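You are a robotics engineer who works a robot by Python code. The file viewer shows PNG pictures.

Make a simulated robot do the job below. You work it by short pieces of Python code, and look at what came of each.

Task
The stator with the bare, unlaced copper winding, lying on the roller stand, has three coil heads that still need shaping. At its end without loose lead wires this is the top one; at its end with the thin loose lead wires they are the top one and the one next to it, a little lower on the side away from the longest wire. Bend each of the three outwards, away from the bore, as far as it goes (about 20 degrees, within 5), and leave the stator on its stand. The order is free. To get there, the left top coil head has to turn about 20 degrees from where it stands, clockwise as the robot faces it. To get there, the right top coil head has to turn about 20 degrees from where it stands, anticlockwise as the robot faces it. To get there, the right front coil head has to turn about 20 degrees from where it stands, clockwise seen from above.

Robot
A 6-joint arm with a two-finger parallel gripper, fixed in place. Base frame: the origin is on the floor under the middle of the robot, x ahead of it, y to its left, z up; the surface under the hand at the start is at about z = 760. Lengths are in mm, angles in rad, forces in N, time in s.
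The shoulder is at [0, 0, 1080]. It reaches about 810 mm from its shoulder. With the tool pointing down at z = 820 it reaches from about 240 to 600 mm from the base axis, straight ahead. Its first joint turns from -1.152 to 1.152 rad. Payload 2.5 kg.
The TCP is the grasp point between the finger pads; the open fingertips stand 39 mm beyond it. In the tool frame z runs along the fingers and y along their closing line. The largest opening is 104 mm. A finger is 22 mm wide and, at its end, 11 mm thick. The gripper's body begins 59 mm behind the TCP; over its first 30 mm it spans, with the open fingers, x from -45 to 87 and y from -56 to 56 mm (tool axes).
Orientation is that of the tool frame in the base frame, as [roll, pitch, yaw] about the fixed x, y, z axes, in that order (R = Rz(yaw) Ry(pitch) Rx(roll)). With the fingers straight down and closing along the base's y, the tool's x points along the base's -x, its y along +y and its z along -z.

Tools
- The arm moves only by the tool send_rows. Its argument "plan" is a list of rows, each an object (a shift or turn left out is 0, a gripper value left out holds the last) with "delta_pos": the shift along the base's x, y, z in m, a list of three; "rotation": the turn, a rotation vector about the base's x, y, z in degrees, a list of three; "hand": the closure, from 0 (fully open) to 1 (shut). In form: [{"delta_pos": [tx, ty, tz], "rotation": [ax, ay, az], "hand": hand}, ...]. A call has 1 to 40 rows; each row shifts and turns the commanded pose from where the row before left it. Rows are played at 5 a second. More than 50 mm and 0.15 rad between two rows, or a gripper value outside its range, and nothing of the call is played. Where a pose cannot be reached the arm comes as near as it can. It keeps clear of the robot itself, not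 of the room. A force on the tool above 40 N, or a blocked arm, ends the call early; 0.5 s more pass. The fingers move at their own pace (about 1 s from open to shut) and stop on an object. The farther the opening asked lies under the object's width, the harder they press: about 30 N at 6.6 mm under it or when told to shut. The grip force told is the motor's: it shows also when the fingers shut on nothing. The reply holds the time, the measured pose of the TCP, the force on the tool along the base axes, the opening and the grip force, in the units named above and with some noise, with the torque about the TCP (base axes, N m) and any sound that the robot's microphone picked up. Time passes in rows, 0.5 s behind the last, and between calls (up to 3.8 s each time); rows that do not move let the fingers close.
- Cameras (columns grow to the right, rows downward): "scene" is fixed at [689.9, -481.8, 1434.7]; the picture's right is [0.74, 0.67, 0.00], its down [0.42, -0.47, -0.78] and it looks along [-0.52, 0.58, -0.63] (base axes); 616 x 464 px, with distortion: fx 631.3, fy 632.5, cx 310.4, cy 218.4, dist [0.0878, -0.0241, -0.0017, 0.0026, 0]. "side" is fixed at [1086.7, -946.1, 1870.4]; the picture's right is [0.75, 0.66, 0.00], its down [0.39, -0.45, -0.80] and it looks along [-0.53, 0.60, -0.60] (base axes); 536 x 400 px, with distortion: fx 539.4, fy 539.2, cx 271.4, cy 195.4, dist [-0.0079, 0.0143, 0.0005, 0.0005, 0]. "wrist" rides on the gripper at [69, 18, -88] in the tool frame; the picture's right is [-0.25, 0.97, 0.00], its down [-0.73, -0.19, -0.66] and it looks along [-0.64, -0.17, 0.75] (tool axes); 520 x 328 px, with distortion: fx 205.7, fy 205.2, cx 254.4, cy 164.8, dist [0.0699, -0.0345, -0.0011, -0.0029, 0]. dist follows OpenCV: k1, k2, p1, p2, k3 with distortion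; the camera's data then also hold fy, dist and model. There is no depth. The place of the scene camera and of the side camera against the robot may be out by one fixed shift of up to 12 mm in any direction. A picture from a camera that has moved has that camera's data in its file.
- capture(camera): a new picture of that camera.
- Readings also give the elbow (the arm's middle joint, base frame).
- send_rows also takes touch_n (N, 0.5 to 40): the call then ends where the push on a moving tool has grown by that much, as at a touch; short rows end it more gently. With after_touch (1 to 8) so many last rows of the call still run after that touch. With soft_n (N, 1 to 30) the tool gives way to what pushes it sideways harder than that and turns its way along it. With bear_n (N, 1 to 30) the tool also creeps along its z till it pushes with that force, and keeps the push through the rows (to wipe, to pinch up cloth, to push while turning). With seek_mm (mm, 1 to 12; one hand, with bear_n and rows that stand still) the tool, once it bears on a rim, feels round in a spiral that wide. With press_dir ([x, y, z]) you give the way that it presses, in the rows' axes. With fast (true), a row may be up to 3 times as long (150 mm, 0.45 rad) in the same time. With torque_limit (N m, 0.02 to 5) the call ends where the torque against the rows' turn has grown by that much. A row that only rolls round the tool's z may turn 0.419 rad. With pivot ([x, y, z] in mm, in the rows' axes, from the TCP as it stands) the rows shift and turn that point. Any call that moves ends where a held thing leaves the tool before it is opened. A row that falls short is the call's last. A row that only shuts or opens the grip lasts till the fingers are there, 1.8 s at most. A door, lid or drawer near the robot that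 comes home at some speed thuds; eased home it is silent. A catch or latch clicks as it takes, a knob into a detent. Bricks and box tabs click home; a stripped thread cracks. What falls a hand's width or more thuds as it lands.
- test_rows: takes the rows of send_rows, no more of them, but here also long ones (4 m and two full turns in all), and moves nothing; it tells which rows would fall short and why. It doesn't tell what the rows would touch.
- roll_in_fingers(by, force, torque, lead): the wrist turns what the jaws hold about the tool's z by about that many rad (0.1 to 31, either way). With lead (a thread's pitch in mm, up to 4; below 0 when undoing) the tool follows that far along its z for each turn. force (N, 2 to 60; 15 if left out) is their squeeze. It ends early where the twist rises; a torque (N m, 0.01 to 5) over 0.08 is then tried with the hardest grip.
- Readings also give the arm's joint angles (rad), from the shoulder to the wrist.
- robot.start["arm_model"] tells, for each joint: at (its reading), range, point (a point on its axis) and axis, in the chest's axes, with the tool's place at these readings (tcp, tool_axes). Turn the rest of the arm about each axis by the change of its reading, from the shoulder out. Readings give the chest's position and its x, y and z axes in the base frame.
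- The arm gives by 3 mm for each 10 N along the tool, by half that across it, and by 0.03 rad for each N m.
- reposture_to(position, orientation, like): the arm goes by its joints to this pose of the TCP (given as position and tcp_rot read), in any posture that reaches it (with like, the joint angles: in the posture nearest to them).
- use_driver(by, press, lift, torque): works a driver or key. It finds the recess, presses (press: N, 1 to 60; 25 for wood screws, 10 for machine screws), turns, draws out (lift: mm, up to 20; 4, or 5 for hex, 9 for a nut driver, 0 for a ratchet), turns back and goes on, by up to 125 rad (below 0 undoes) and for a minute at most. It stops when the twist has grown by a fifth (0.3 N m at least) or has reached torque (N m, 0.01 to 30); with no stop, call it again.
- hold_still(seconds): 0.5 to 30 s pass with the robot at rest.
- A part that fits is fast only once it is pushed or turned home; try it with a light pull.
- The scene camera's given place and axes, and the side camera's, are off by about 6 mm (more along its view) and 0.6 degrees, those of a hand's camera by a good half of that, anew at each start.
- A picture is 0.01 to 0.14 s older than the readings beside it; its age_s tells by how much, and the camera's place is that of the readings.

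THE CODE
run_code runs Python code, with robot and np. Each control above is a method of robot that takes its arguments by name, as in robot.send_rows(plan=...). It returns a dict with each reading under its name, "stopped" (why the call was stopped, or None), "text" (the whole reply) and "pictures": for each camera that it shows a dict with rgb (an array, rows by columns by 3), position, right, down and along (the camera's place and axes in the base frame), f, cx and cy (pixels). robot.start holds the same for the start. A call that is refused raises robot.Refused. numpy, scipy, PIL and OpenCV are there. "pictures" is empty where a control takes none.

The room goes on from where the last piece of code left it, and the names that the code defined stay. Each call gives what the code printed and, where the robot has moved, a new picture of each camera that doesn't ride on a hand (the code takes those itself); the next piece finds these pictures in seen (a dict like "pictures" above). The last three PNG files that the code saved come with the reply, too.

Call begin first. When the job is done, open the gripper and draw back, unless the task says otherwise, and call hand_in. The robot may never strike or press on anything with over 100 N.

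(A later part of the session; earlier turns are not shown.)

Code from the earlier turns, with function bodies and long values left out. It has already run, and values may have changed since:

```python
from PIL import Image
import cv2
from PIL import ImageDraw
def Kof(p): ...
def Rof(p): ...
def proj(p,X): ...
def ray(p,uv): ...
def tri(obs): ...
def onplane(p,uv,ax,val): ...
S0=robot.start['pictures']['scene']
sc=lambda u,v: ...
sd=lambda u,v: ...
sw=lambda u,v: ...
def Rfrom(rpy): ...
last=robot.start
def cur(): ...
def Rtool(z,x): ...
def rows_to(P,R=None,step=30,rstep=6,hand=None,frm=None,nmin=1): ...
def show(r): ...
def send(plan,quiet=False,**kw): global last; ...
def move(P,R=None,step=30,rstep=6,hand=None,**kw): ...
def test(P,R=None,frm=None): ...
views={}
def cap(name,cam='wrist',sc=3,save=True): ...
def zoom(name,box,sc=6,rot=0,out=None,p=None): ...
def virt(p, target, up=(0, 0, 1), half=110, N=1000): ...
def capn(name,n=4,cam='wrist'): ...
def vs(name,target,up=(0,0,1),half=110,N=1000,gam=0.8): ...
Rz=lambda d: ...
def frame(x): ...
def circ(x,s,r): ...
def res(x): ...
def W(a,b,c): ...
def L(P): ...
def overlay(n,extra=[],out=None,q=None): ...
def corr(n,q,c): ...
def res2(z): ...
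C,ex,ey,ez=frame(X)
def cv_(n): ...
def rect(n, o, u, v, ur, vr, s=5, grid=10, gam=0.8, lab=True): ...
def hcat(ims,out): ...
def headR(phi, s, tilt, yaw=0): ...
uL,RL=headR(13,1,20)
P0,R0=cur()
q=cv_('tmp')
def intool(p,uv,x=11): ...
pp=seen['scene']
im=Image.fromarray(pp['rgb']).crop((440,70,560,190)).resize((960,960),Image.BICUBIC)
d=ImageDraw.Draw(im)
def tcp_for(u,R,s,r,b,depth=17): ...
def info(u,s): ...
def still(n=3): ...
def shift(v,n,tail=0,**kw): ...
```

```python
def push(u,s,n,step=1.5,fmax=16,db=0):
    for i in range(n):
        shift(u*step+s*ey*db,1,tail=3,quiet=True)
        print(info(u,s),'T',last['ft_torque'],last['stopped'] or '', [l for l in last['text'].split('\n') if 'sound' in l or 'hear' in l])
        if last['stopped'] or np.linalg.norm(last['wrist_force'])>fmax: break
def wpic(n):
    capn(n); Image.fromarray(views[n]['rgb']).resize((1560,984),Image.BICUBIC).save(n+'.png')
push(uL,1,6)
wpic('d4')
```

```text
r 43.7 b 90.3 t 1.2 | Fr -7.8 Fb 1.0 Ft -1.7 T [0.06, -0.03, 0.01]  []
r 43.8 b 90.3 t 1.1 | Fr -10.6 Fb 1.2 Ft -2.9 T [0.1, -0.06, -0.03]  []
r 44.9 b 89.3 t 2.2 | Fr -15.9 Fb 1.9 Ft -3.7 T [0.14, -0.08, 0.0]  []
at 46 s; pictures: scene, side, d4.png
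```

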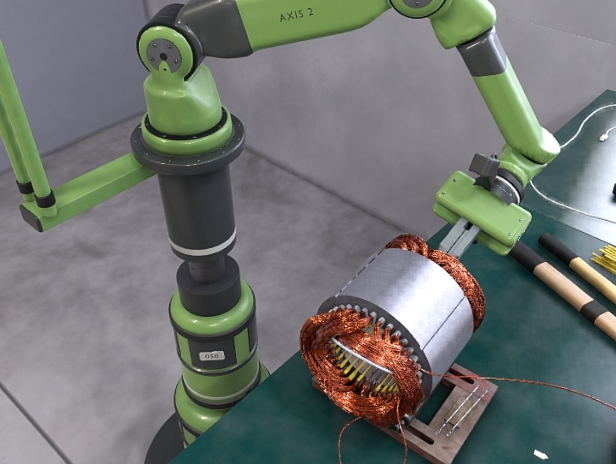

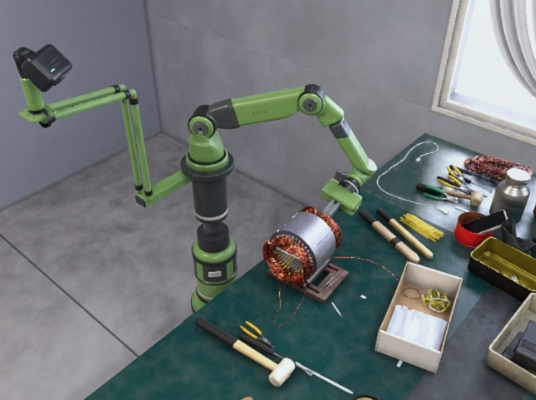

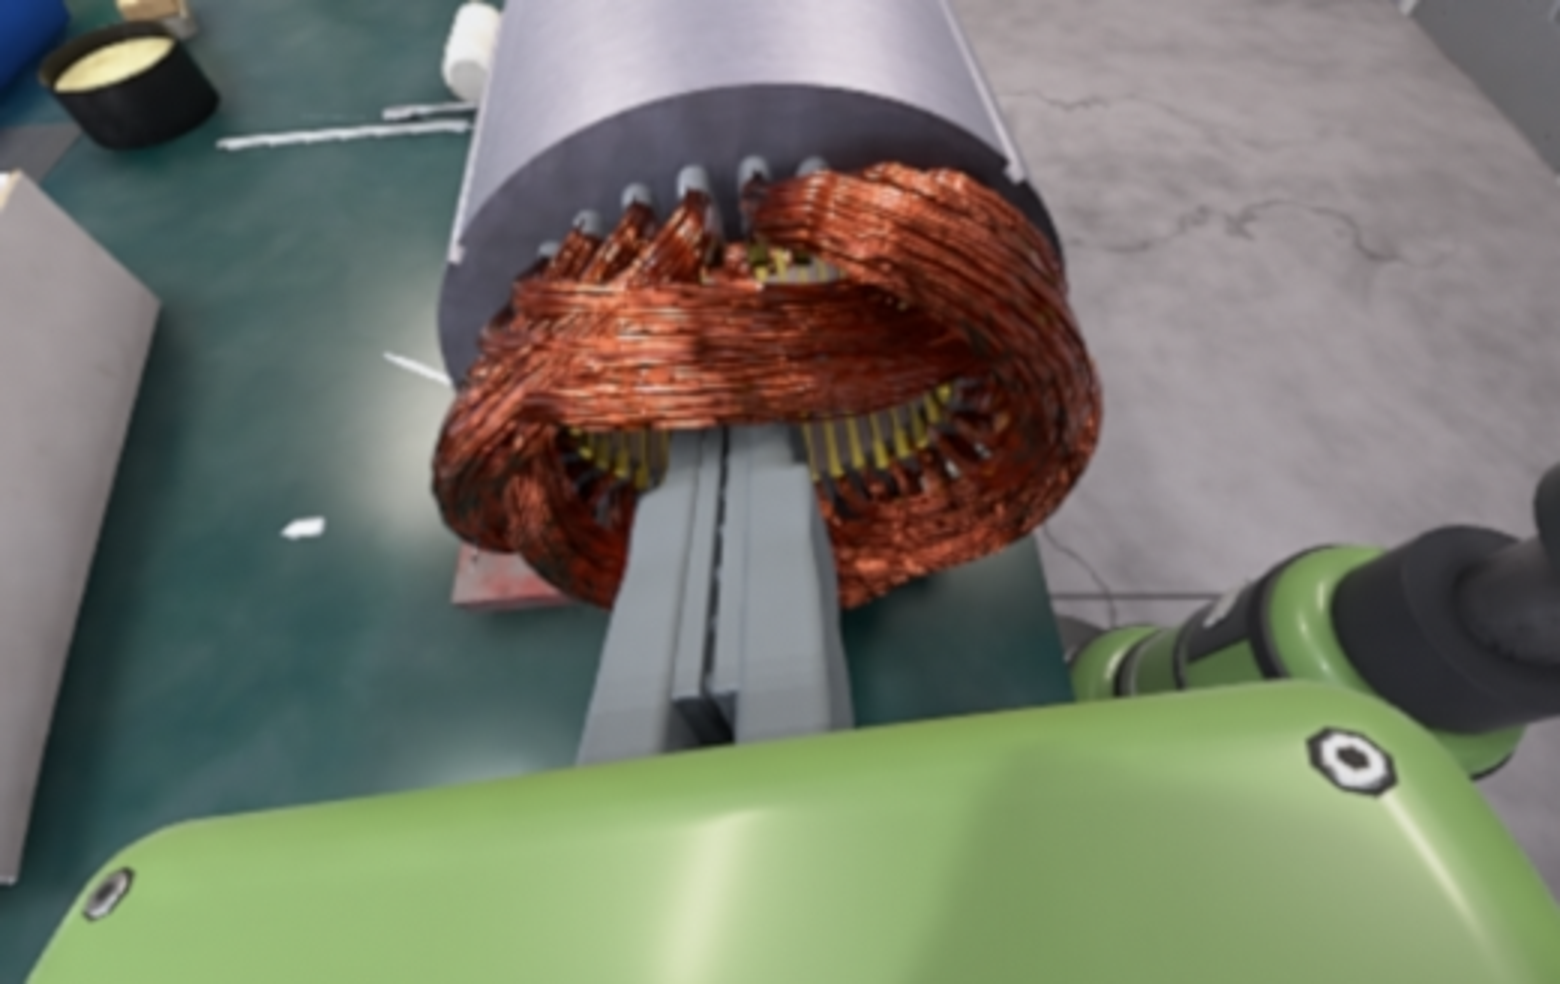

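```python
def gray(a): return cv2.GaussianBlur(cv2.cvtColor(a,cv2.COLOR_RGB2GRAY).astype(np.float32),(0,0),.8)
REF=gray(S0['rgb'])
def trk(img,box,ref=None,m=8):
    ref=REF if ref is None else ref
    x0,y0,x1,y1=box; T=ref[y0:y1,x0:x1]; I=img[y0-m:y1+m,x0-m:x1+m]
    r_=cv2.matchTemplate(I,T,cv2.TM_CCOEFF_NORMED); j,i=np.unravel_index(r_.argmax(),r_.shape)
    def sub(a,b,c): return .5*(a-c)/(a-2*b+c)
    dx=i-m+(sub(*r_[j,i-1:i+2]) if 0<i<2*m else 0); dy=j-m+(sub(*r_[j-1:j+2,i]) if 0<j<2*m else 0)
    return (round(float(dx),1),round(float(dy),1),round(float(r_.max()),2))
boxes={'Lseam':(455,285,476,310),'Rseam':(408,335,432,362),'Rtop':(325,288,350,305),'stand':(470,372,500,410)}
def core():
    g_=gray(robot.capture(camera='scene')['pictures']['scene']['rgb'])
    return {k:trk(g_,b) for k,b in boxes.items()}
def push(u,s,n,step=1.5,fmax=16,db=0,rmax=66):
    for i in range(n):
        shift(u*step+s*ey*db,1,tail=3,quiet=True)
        c_=core()
        print(info(u,s),'T',last['ft_torque'],last['stopped'] or '',c_, [l for l in last['text'].split('\n') if 'sound' in l or 'hear' in l])
        mv=max([np.hypot(*v[:2]) for v in c_.values() if v[2]>.9]+[0])
        if last['stopped'] or np.linalg.norm(last['wrist_force'])>fmax or mv>1.2 or (cur()[0]+11*cur()[1][:,0]+4*cur()[1][:,2]-C)@u>rmax: break
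print(core())
push(uL,1,5,fmax=25)
wpic('d5')
```

```text
{'Lseam': (0.0, -0.0, 0.98), 'Rseam': (-0.1, 0.1, 0.99), 'Rtop': (0.1, 0.0, 0.99), 'stand': (-0.0, 0.1, 0.99)}
r 48.7 b 89.3 t 2.2 | Fr -17.2 Fb 0.4 Ft -1.1 T [0.14, -0.08, -0.04]  {'Lseam': (-0.1, 0.0, 0.95), 'Rseam': (-0.1, 0.1, 0.99), 'Rtop': (0.0, 0.0, 0.99), 'stand': (-0.0, 0.0, 0.99)} []
r 49.1 b 89.7 t 1.2 | Fr -16.6 Fb 0.0 Ft -1.1 T [0.15, -0.04, -0.01]  {'Lseam': (-0.1, 0.2, 0.97), 'Rseam': (-0.1, 0.1, 0.99), 'Rtop': (0.0, 0.0, 0.99), 'stand': (-0.0, 0.1, 0.99)} []
r 50.6 b 88.9 t 1.3 | Fr -15.9 Fb 0.6 Ft 0.6 T [0.18, -0.08, -0.03]  {'Lseam': (-0.1, 0.1, 0.97), 'Rseam': (-0.1, 0.1, 0.99), 'Rtop': (-0.0, -0.0, 0.99), 'stand': (-0.0, 0.1, 0.98)} []
r 51.8 b 89.3 t 2.5 | Fr -17.1 Fb 0.6 Ft -1.5 T [0.2, -0.05, -0.03]  {'Lseam': (0.1, 0.0, 0.98), 'Rseam': (-0.0, 0.1, 0.99), 'Rtop': (0.0, 0.0, 0.99), 'stand': (-0.0, 0.1, 0.99)} []
r 55.5 b 89.0 t 2.5 | Fr -17.4 Fb -0.1 Ft -0.3 T [0.17, -0.09, -0.03]  {'Lseam': (0.1, -0.0, 0.98), 'Rseam': (-0.0, 0.1, 0.99), 'Rtop': (0.0, 0.0, 0.99), 'stand': (0.0, 0.1, 0.98)} []
at 51 s; pictures: scene, side, d5.png
```

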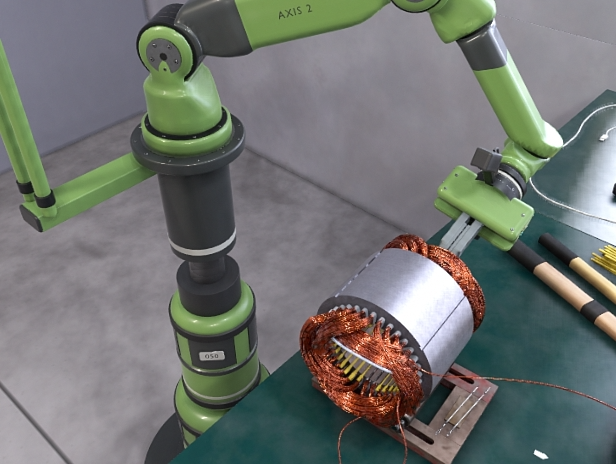

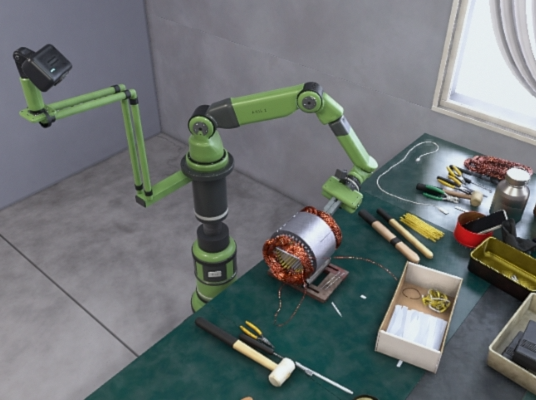

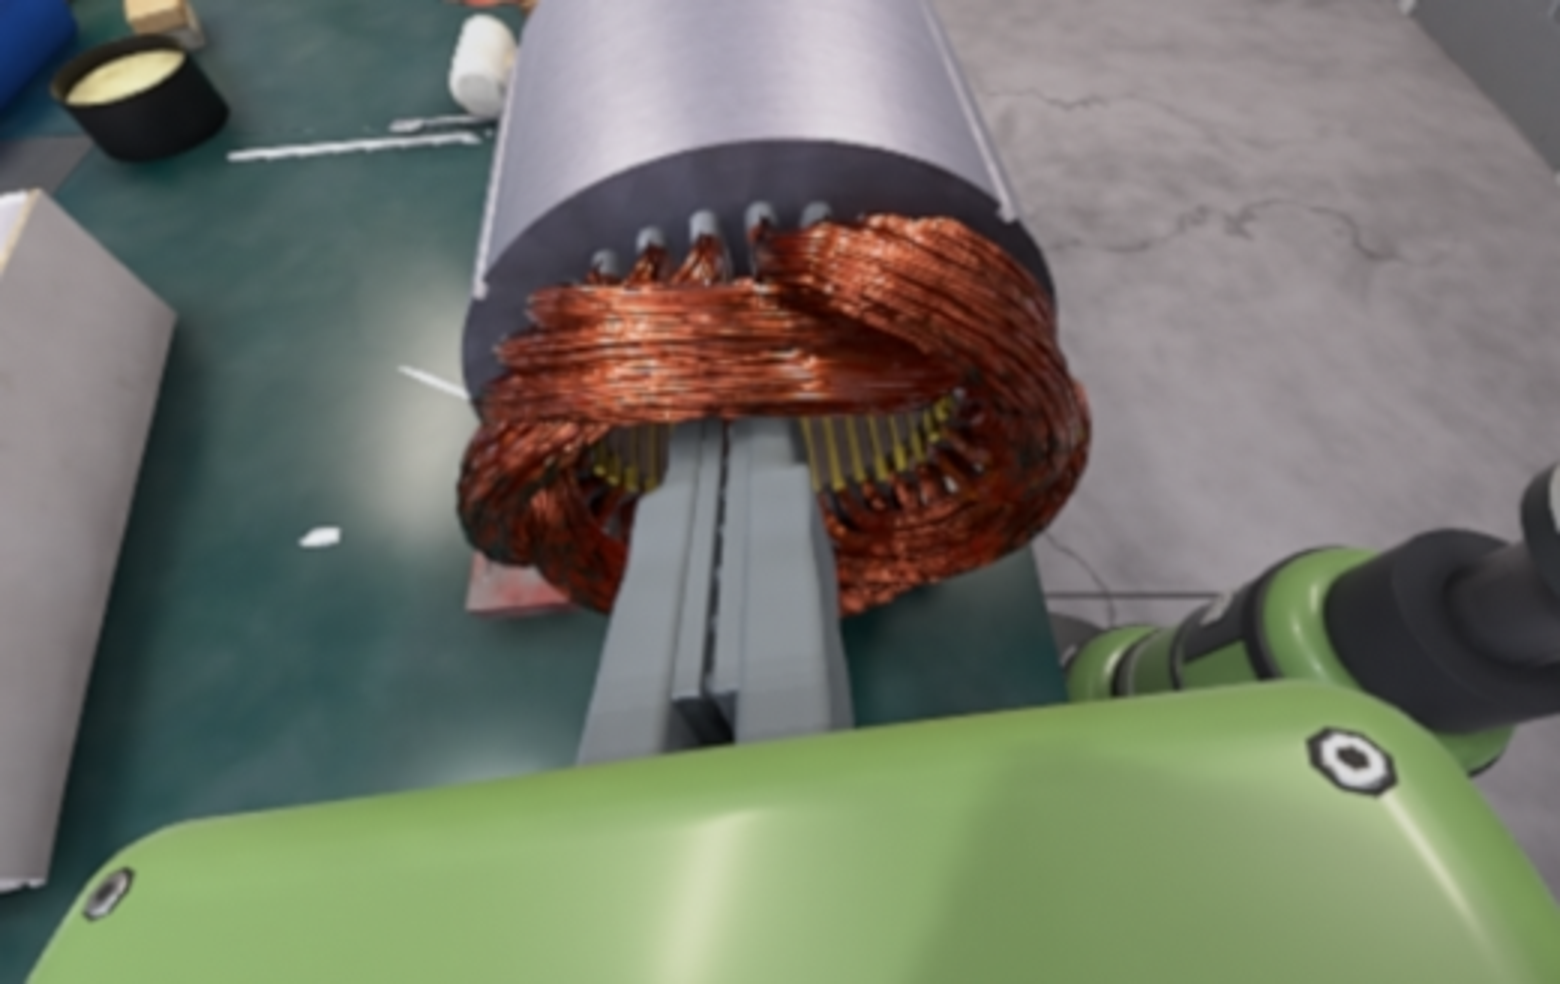

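```python
push(uL,1,7,step=1.2,fmax=23)
wpic('d6')
```

```text
r 54.4 b 89.0 t 2.1 | Fr -17.2 Fb 0.6 Ft -2.1 T [0.19, -0.09, -0.05]  {'Lseam': (0.1, -0.0, 0.97), 'Rseam': (-0.0, 0.1, 0.99), 'Rtop': (0.0, 0.0, 0.99), 'stand': (0.0, 0.1, 0.97)} []
r 56.0 b 88.5 t 3.4 | Fr -16.7 Fb 0.2 Ft -2.0 T [0.19, -0.08, 0.01]  {'Lseam': (0.1, -0.1, 0.98), 'Rseam': (-0.0, 0.2, 0.99), 'Rtop': (-0.0, 0.0, 0.99), 'stand': (0.0, 0.1, 0.98)} []
r 57.7 b 87.8 t 1.7 | Fr -17.8 Fb 0.4 Ft -1.4 T [0.21, -0.1, -0.06]  {'Lseam': (0.0, 0.0, 0.96), 'Rseam': (-0.1, 0.2, 0.99), 'Rtop': (-0.0, 0.0, 0.99), 'stand': (-0.0, 0.1, 0.98)} []
r 58.0 b 88.6 t 2.0 | Fr -19.7 Fb -0.7 Ft -0.6 T [0.29, -0.11, 0.01]  {'Lseam': (-0.1, 0.4, 0.95), 'Rseam': (0.0, 0.3, 0.99), 'Rtop': (0.1, 0.0, 0.98), 'stand': (-0.1, 0.2, 0.97)} []
r 58.1 b 88.6 t 2.0 | Fr -24.3 Fb 0.7 Ft -2.9 T [0.28, -0.16, -0.05]  {'Lseam': (-0.0, 0.4, 0.94), 'Rseam': (-0.0, 0.4, 0.99), 'Rtop': (0.2, 0.0, 0.98), 'stand': (-0.0, 0.3, 0.97)} []
at 55 s; pictures: scene, side, d6.png
```

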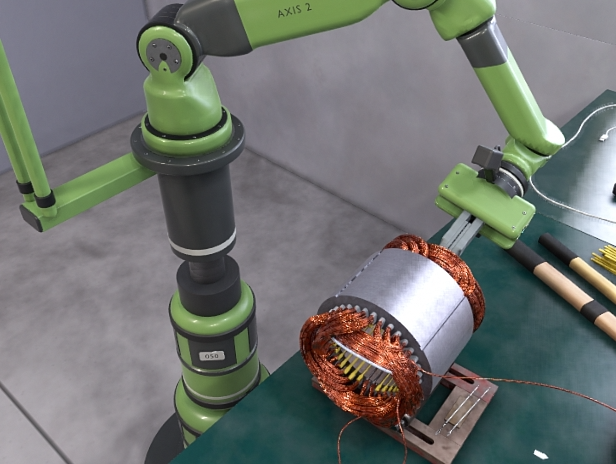

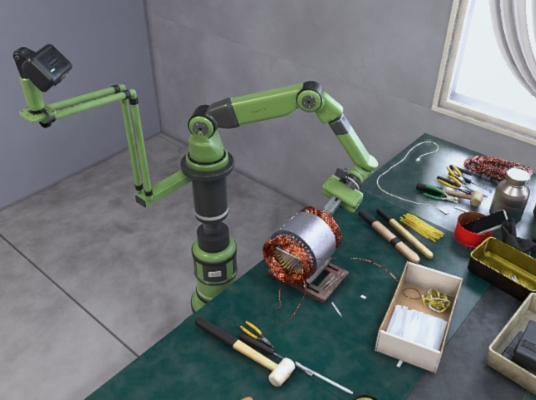

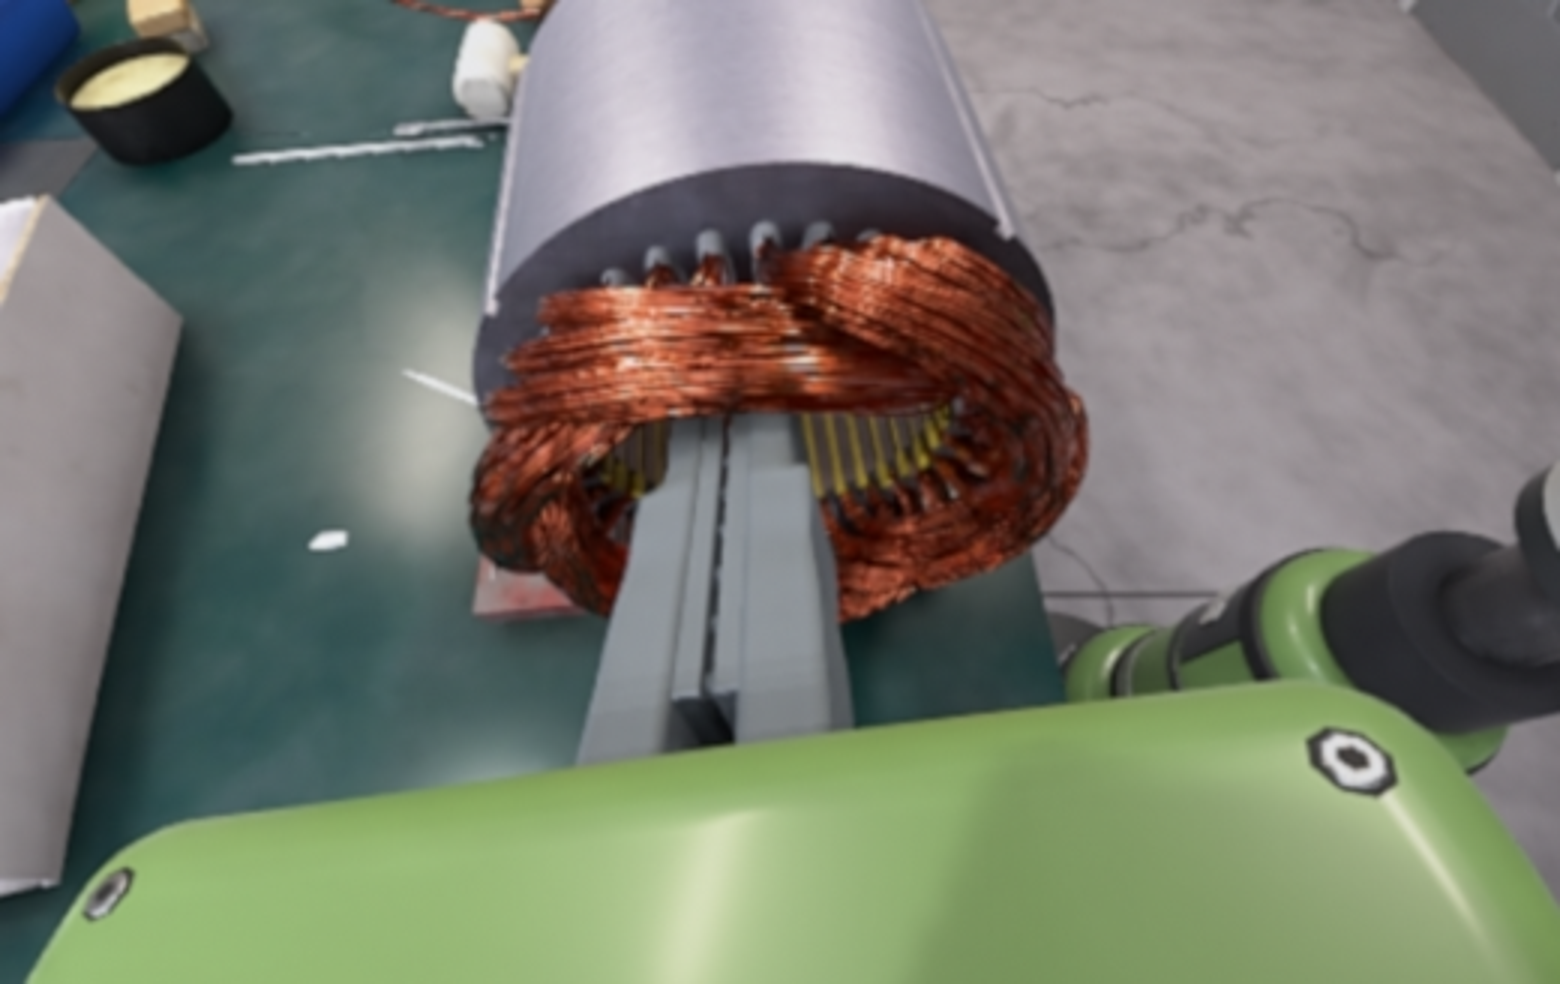

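```python
shift(-uL*12,6,tail=2); print(info(uL,1))
shift(uL*10,14,touch_n=3); print(info(uL,1))
shift(-uL*22,6,tail=1); print(info(uL,1))
move(tcp_for(uL,RL,1,32,91),RL,step=5); wpic('d7')
move(tcp_for(uL,RL,1,32,135),RL,step=10,touch_n=5); capn('d8')
print(core())
hcat([rect(n,(0,88,0),(1,0,0),(0,0,1),(85,-85),(-40,100)) for n in('d2','d7')],'r1.png')
```

```text
t 56.8 pos [415.6, 56.0, 904.4] rot [2.552, -1.155, -0.937] F [-0.1, 0.3, 0.7] T [0.03, -0.01, -0.01] w 0.0 ff 27.6 stop None
r 50.3 b 89.1 t 2.1 | Fr 0.7 Fb 0.3 Ft 0.2
t 59.5 pos [418.1, 56.5, 910.7] rot [2.555, -1.154, -0.94] F [1.3, -0.1, -1.0] T [-0.01, 0.01, 0.02] w 0.0 ff 27.4 stop stopped in row 11: the force on the tool changed by as much as was asked; the commanded pose now lies on the row's line, as far along as the tool got
r 57.0 b 89.4 t 1.0 | Fr -0.7 Fb -0.2 Ft -1.5
t 61.1 pos [413.3, 56.3, 888.0] rot [2.551, -1.153, -0.938] F [0.0, 0.0, 0.9] T [-0.02, 0.01, 0.0] w 0.0 ff 28.0 stop None
r 33.8 b 89.6 t 0.6 | Fr 0.9 Fb 0.0 Ft 0.2
t 61.6 pos [411.1, 59.1, 887.9] rot [2.552, -1.153, -0.938] F [0.2, 0.1, 0.2] T [-0.02, 0.02, -0.01] w 0.0 ff 27.5 stop None
t 63.8 pos [411.0, 100.0, 885.2] rot [2.551, -1.161, -0.929] F [-0.7, -0.5, -0.7] T [-0.02, 0.0, -0.01] w 0.0 ff 27.5 stop None
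{'Lseam': (0.0, 0.4, 0.96), 'Rseam': (0.1, 0.3, 0.99), 'Rtop': (0.2, -0.0, 0.98), 'stand': (0.0, 0.3, 0.97)}
at 64 s; pictures: scene, side, d7.png, r1.png
```

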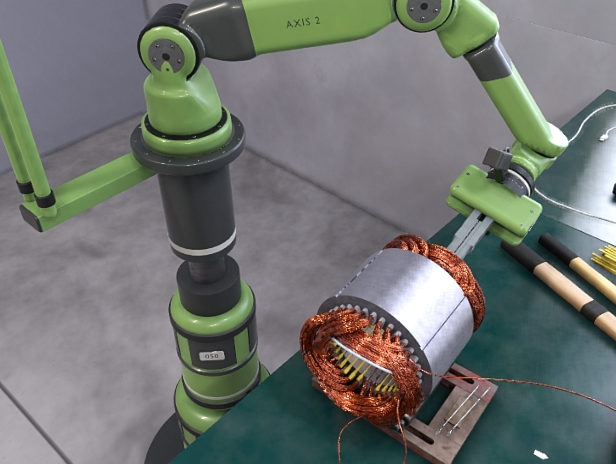

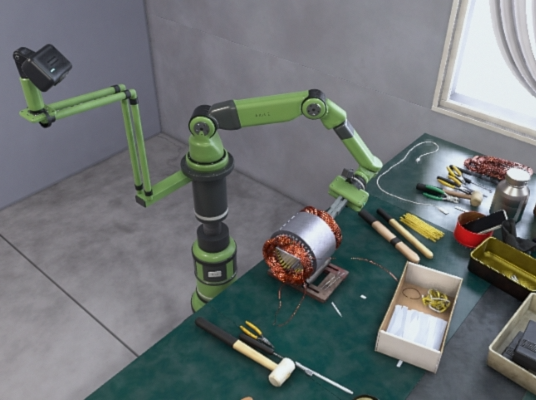

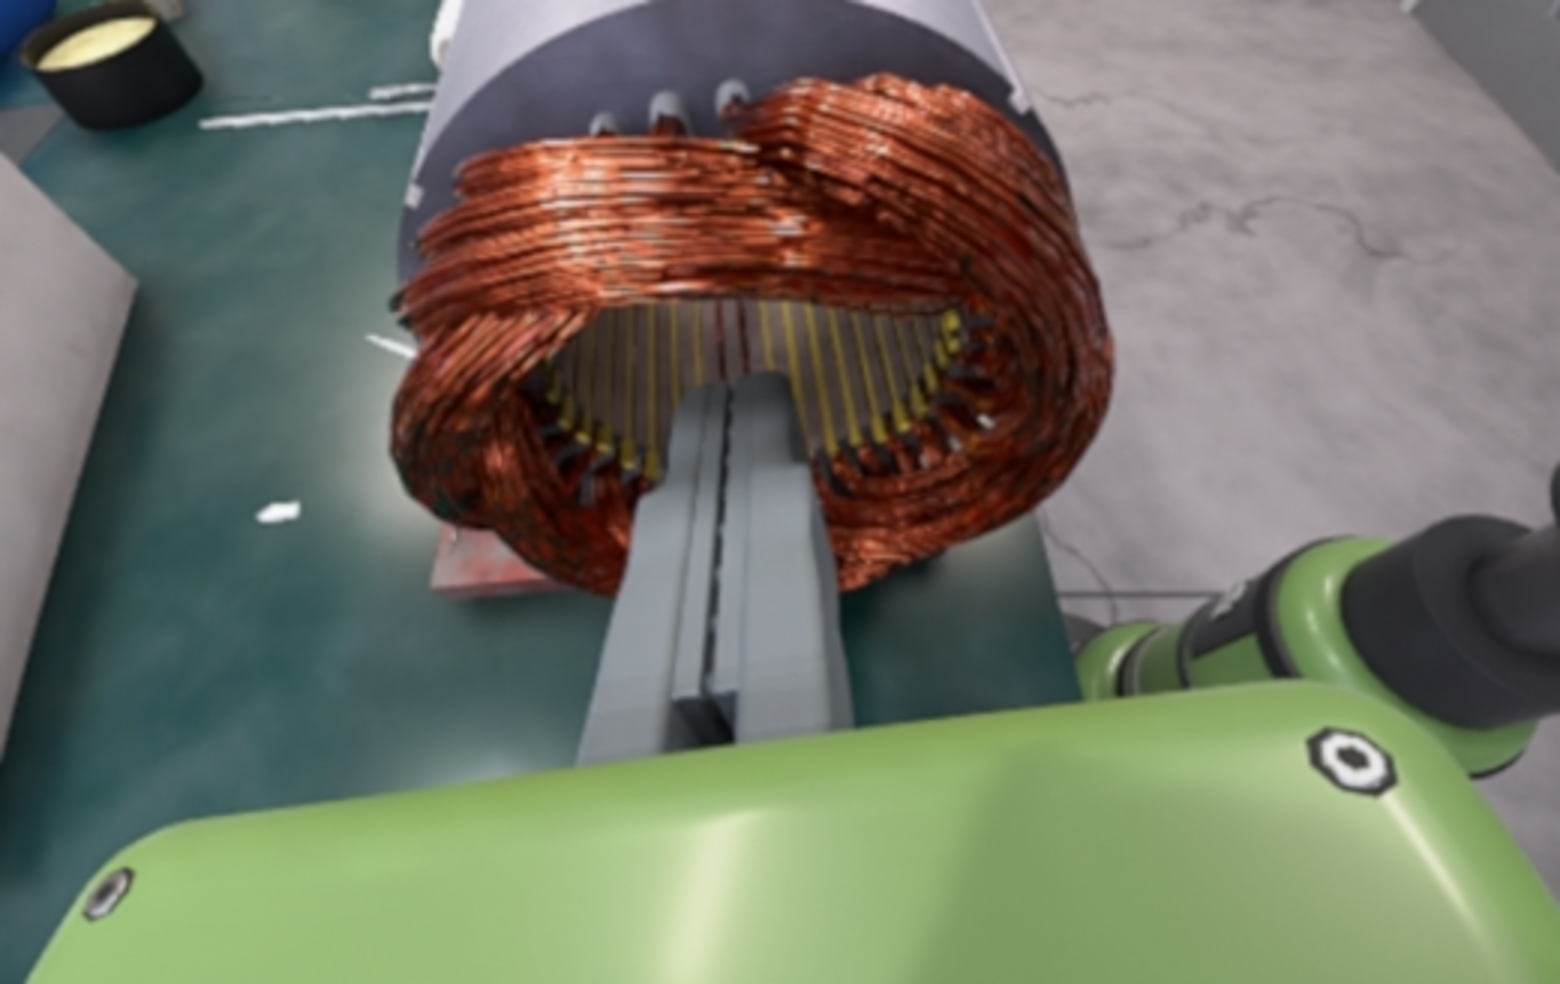

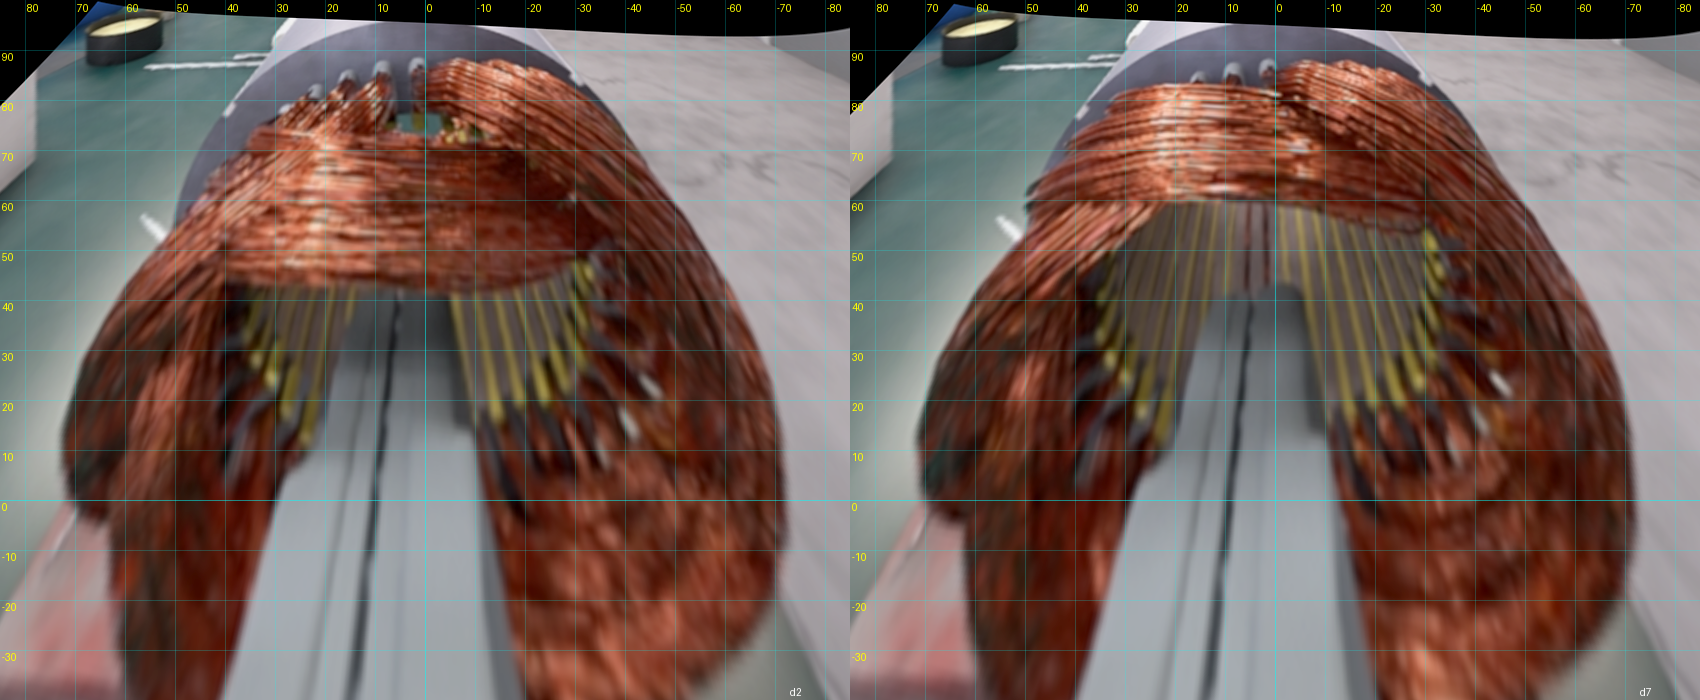

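```python
move(W(8,190,70),RL)
RD=Rtool([0,0,-1],[-1,0,0])
move(W(0,190,150),RD)
move(W(-10,-190,160),RD)
print(last['joint angles'])
uF,RF=headR(-60,-1,20)
uT,RT=headR(11,-1,20)
PF=W(-25,-180,60)
test(PF,RF)
r_=robot.test_rows(plan=rows_to(PF,RF,50,8)+rows_to(tcp_for(uF,RF,-1,30,140),RF,50,8,frm=(PF,RF))+rows_to(tcp_for(uT,RT,-1,30,140),RT,50,8,frm=(tcp_for(uF,RF,-1,30,140),RF)));print(r_['text'])
```

```text
t 64.8 pos [409.3, 150.1, 932.4] rot [2.555, -1.161, -0.941] F [0.0, 0.4, 0.4] T [-0.01, 0.05, 0.02] w 0.0 ff 27.5 stop None
t 69.2 pos [400.9, 147.1, 1015.9] rot [3.138, -0.001, -3.136] F [-2.1, 0.2, -0.8] T [-0.02, 0.0, 0.01] w 0.0 ff 27.2 stop None
t 72.3 pos [423.4, -233.1, 1024.0] rot [-3.139, -0.003, 3.14] F [0.1, 0.3, 0.2] T [0.02, -0.03, -0.02] w 0.0 ff 27.2 stop None
[0.501, 0.675, 0.0, 1.33, -0.382, 1.344, -0.876]
every row is in reach
would fall short: row 23 (row 23: joint 5 at its end (1 is at the shoulder); short by 4.0 mm and 0.105 rad; no clear posture reaches the last pose from here; it does with the tool turned by [-0.07, -0.192, -0.489] rad about the base axes)
at 72 s; pictures: scene, side
```

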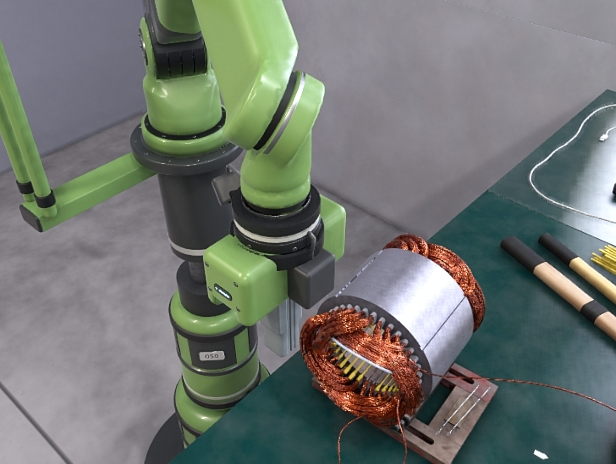

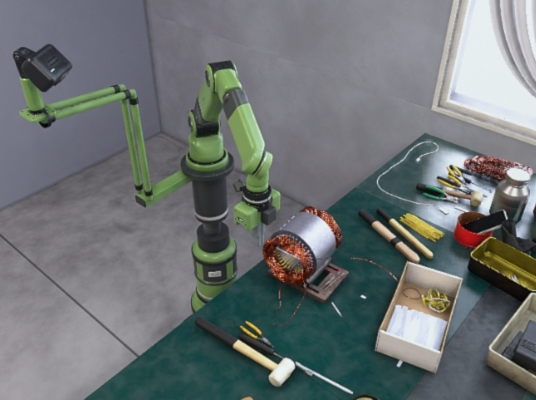

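```python
move(PF,RF)
move(tcp_for(uF,RF,-1,30,140),RF,step=15)
print(info(uF,-1),last['joint angles'])
wpic('e1')
for y in(-15,-20,-25,-30):
    for tl in (20,28):
        u_,R_=headR(11,-1,tl,y); p1=tcp_for(u_,R_,-1,30,140); p2=tcp_for(u_,R_,-1,30,95);p3=tcp_for(u_,R_,-1,62,95)
        print(y,tl,R_[:,2],robot.test_rows(plan=rows_to(p1,R_,50,8)+rows_to(p2,R_,50,8,frm=(p1,R_))+rows_to(p3,R_,50,8,frm=(p2,R_)))['text'][:110])
```

```text
t 75.8 pos [407.6, -221.4, 922.6] rot [1.765, -0.493, 2.829] F [0.3, 0.1, 0.1] T [0.0, 0.0, 0.01] w 0.0 ff 27.9 stop None
t 77.1 pos [409.5, -188.9, 875.0] rot [1.768, -0.485, 2.827] F [0.5, -0.1, 0.7] T [-0.02, -0.03, 0.01] w 0.0 ff 27.2 stop None
r 31.8 b 139.2 t 0.1 | Fr -0.1 Fb 0.1 Ft -0.9 [0.819, 1.452, 0.0, 0.949, 0.161, 2.292, -1.3]
-15 20 [ 0.09  0.92 -0.38] every row is in reach
-15 28 [ 0.06  0.86 -0.5 ] every row is in reach
-20 20 [ 0.17  0.9  -0.4 ] every row is in reach
-20 28 [ 0.13  0.84 -0.52] every row is in reach
-25 20 [ 0.25  0.88 -0.41] every row is in reach
-25 28 [ 0.21  0.82 -0.53] every row is in reach
-30 20 [ 0.32  0.84 -0.43] every row is in reach
-30 28 [ 0.28  0.79 -0.55] every row is in reach
at 77 s; pictures: scene, side, e1.png
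```

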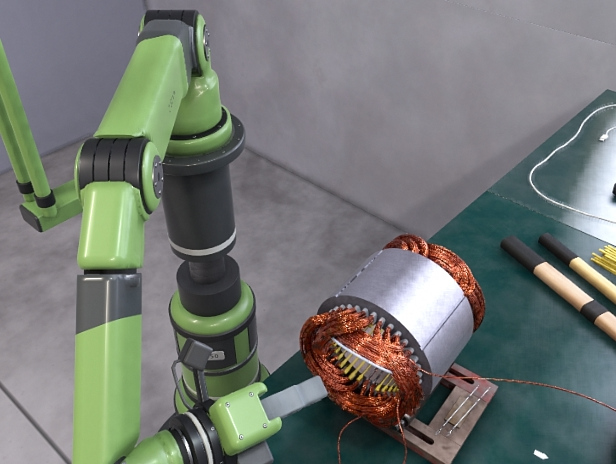

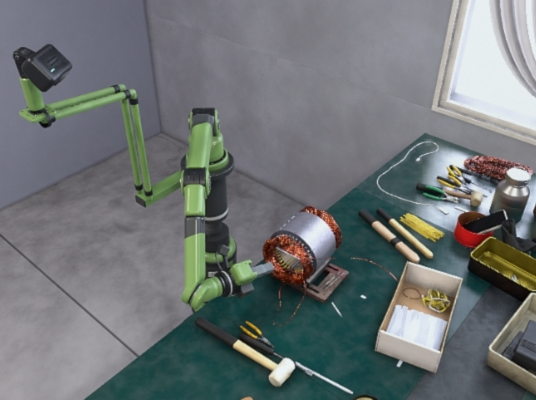

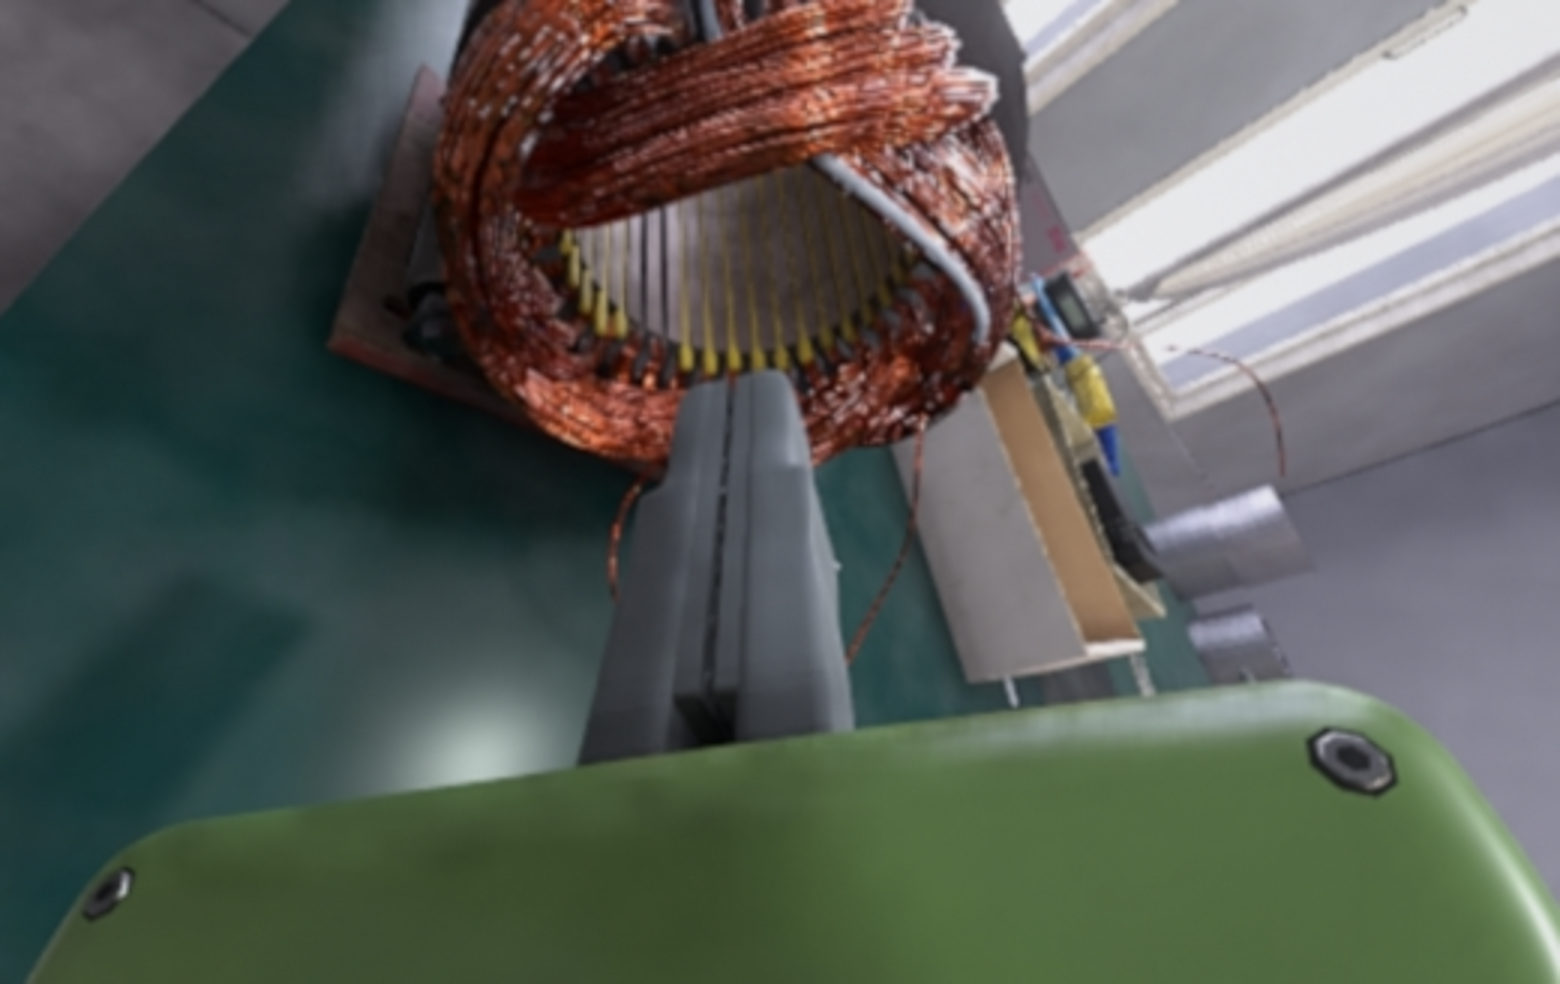

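```python
uF,RF=headR(-64,-1,20)
move(tcp_for(uF,RF,-1,30,125),RF,step=8)
move(tcp_for(uF,RF,-1,30,93),RF,step=5,touch_n=4); print(info(uF,-1))
wpic('e2')
if not last['stopped']:
    shift(uF*18,18,touch_n=3); print(info(uF,-1))
    wpic('e3')
boxes={'Lseam':(455,285,476,310),'Rseam':(408,335,432,362),'Rtop':(325,288,350,305),'stand':(470,372,500,410)}
print(core())
```

```text
t 77.9 pos [410.2, -174.4, 873.2] rot [1.737, -0.426, 2.841] F [0.5, 0.2, 0.1] T [-0.01, 0.02, 0.02] w 0.0 ff 27.8 stop None
t 79.8 pos [406.2, -143.2, 872.4] rot [1.737, -0.426, 2.841] F [0.4, -0.6, -0.4] T [-0.04, -0.02, 0.03] w 0.0 ff 27.3 stop None
r 30.1 b 93.4 t 0.5 | Fr -0.5 Fb 0.6 Ft 0.2
t 83.5 pos [394.2, -143.4, 877.9] rot [1.737, -0.426, 2.841] F [0.4, -0.2, -0.6] T [0.0, -0.01, -0.03] w 0.0 ff 28.2 stop stopped in row 16: the force on the tool changed by as much as was asked; the commanded pose now lies on the row's line, as far along as the tool got
r 43.2 b 92.6 t 0.9 | Fr -0.6 Fb 0.2 Ft 0.4
{'Lseam': (0.0, 0.4, 0.96), 'Rseam': (0.1, 0.3, 0.99), 'Rtop': (0.1, -0.0, 0.96), 'stand': (0.0, 0.3, 0.96)}
at 84 s; pictures: scene, side, e2.png, e3.png
```

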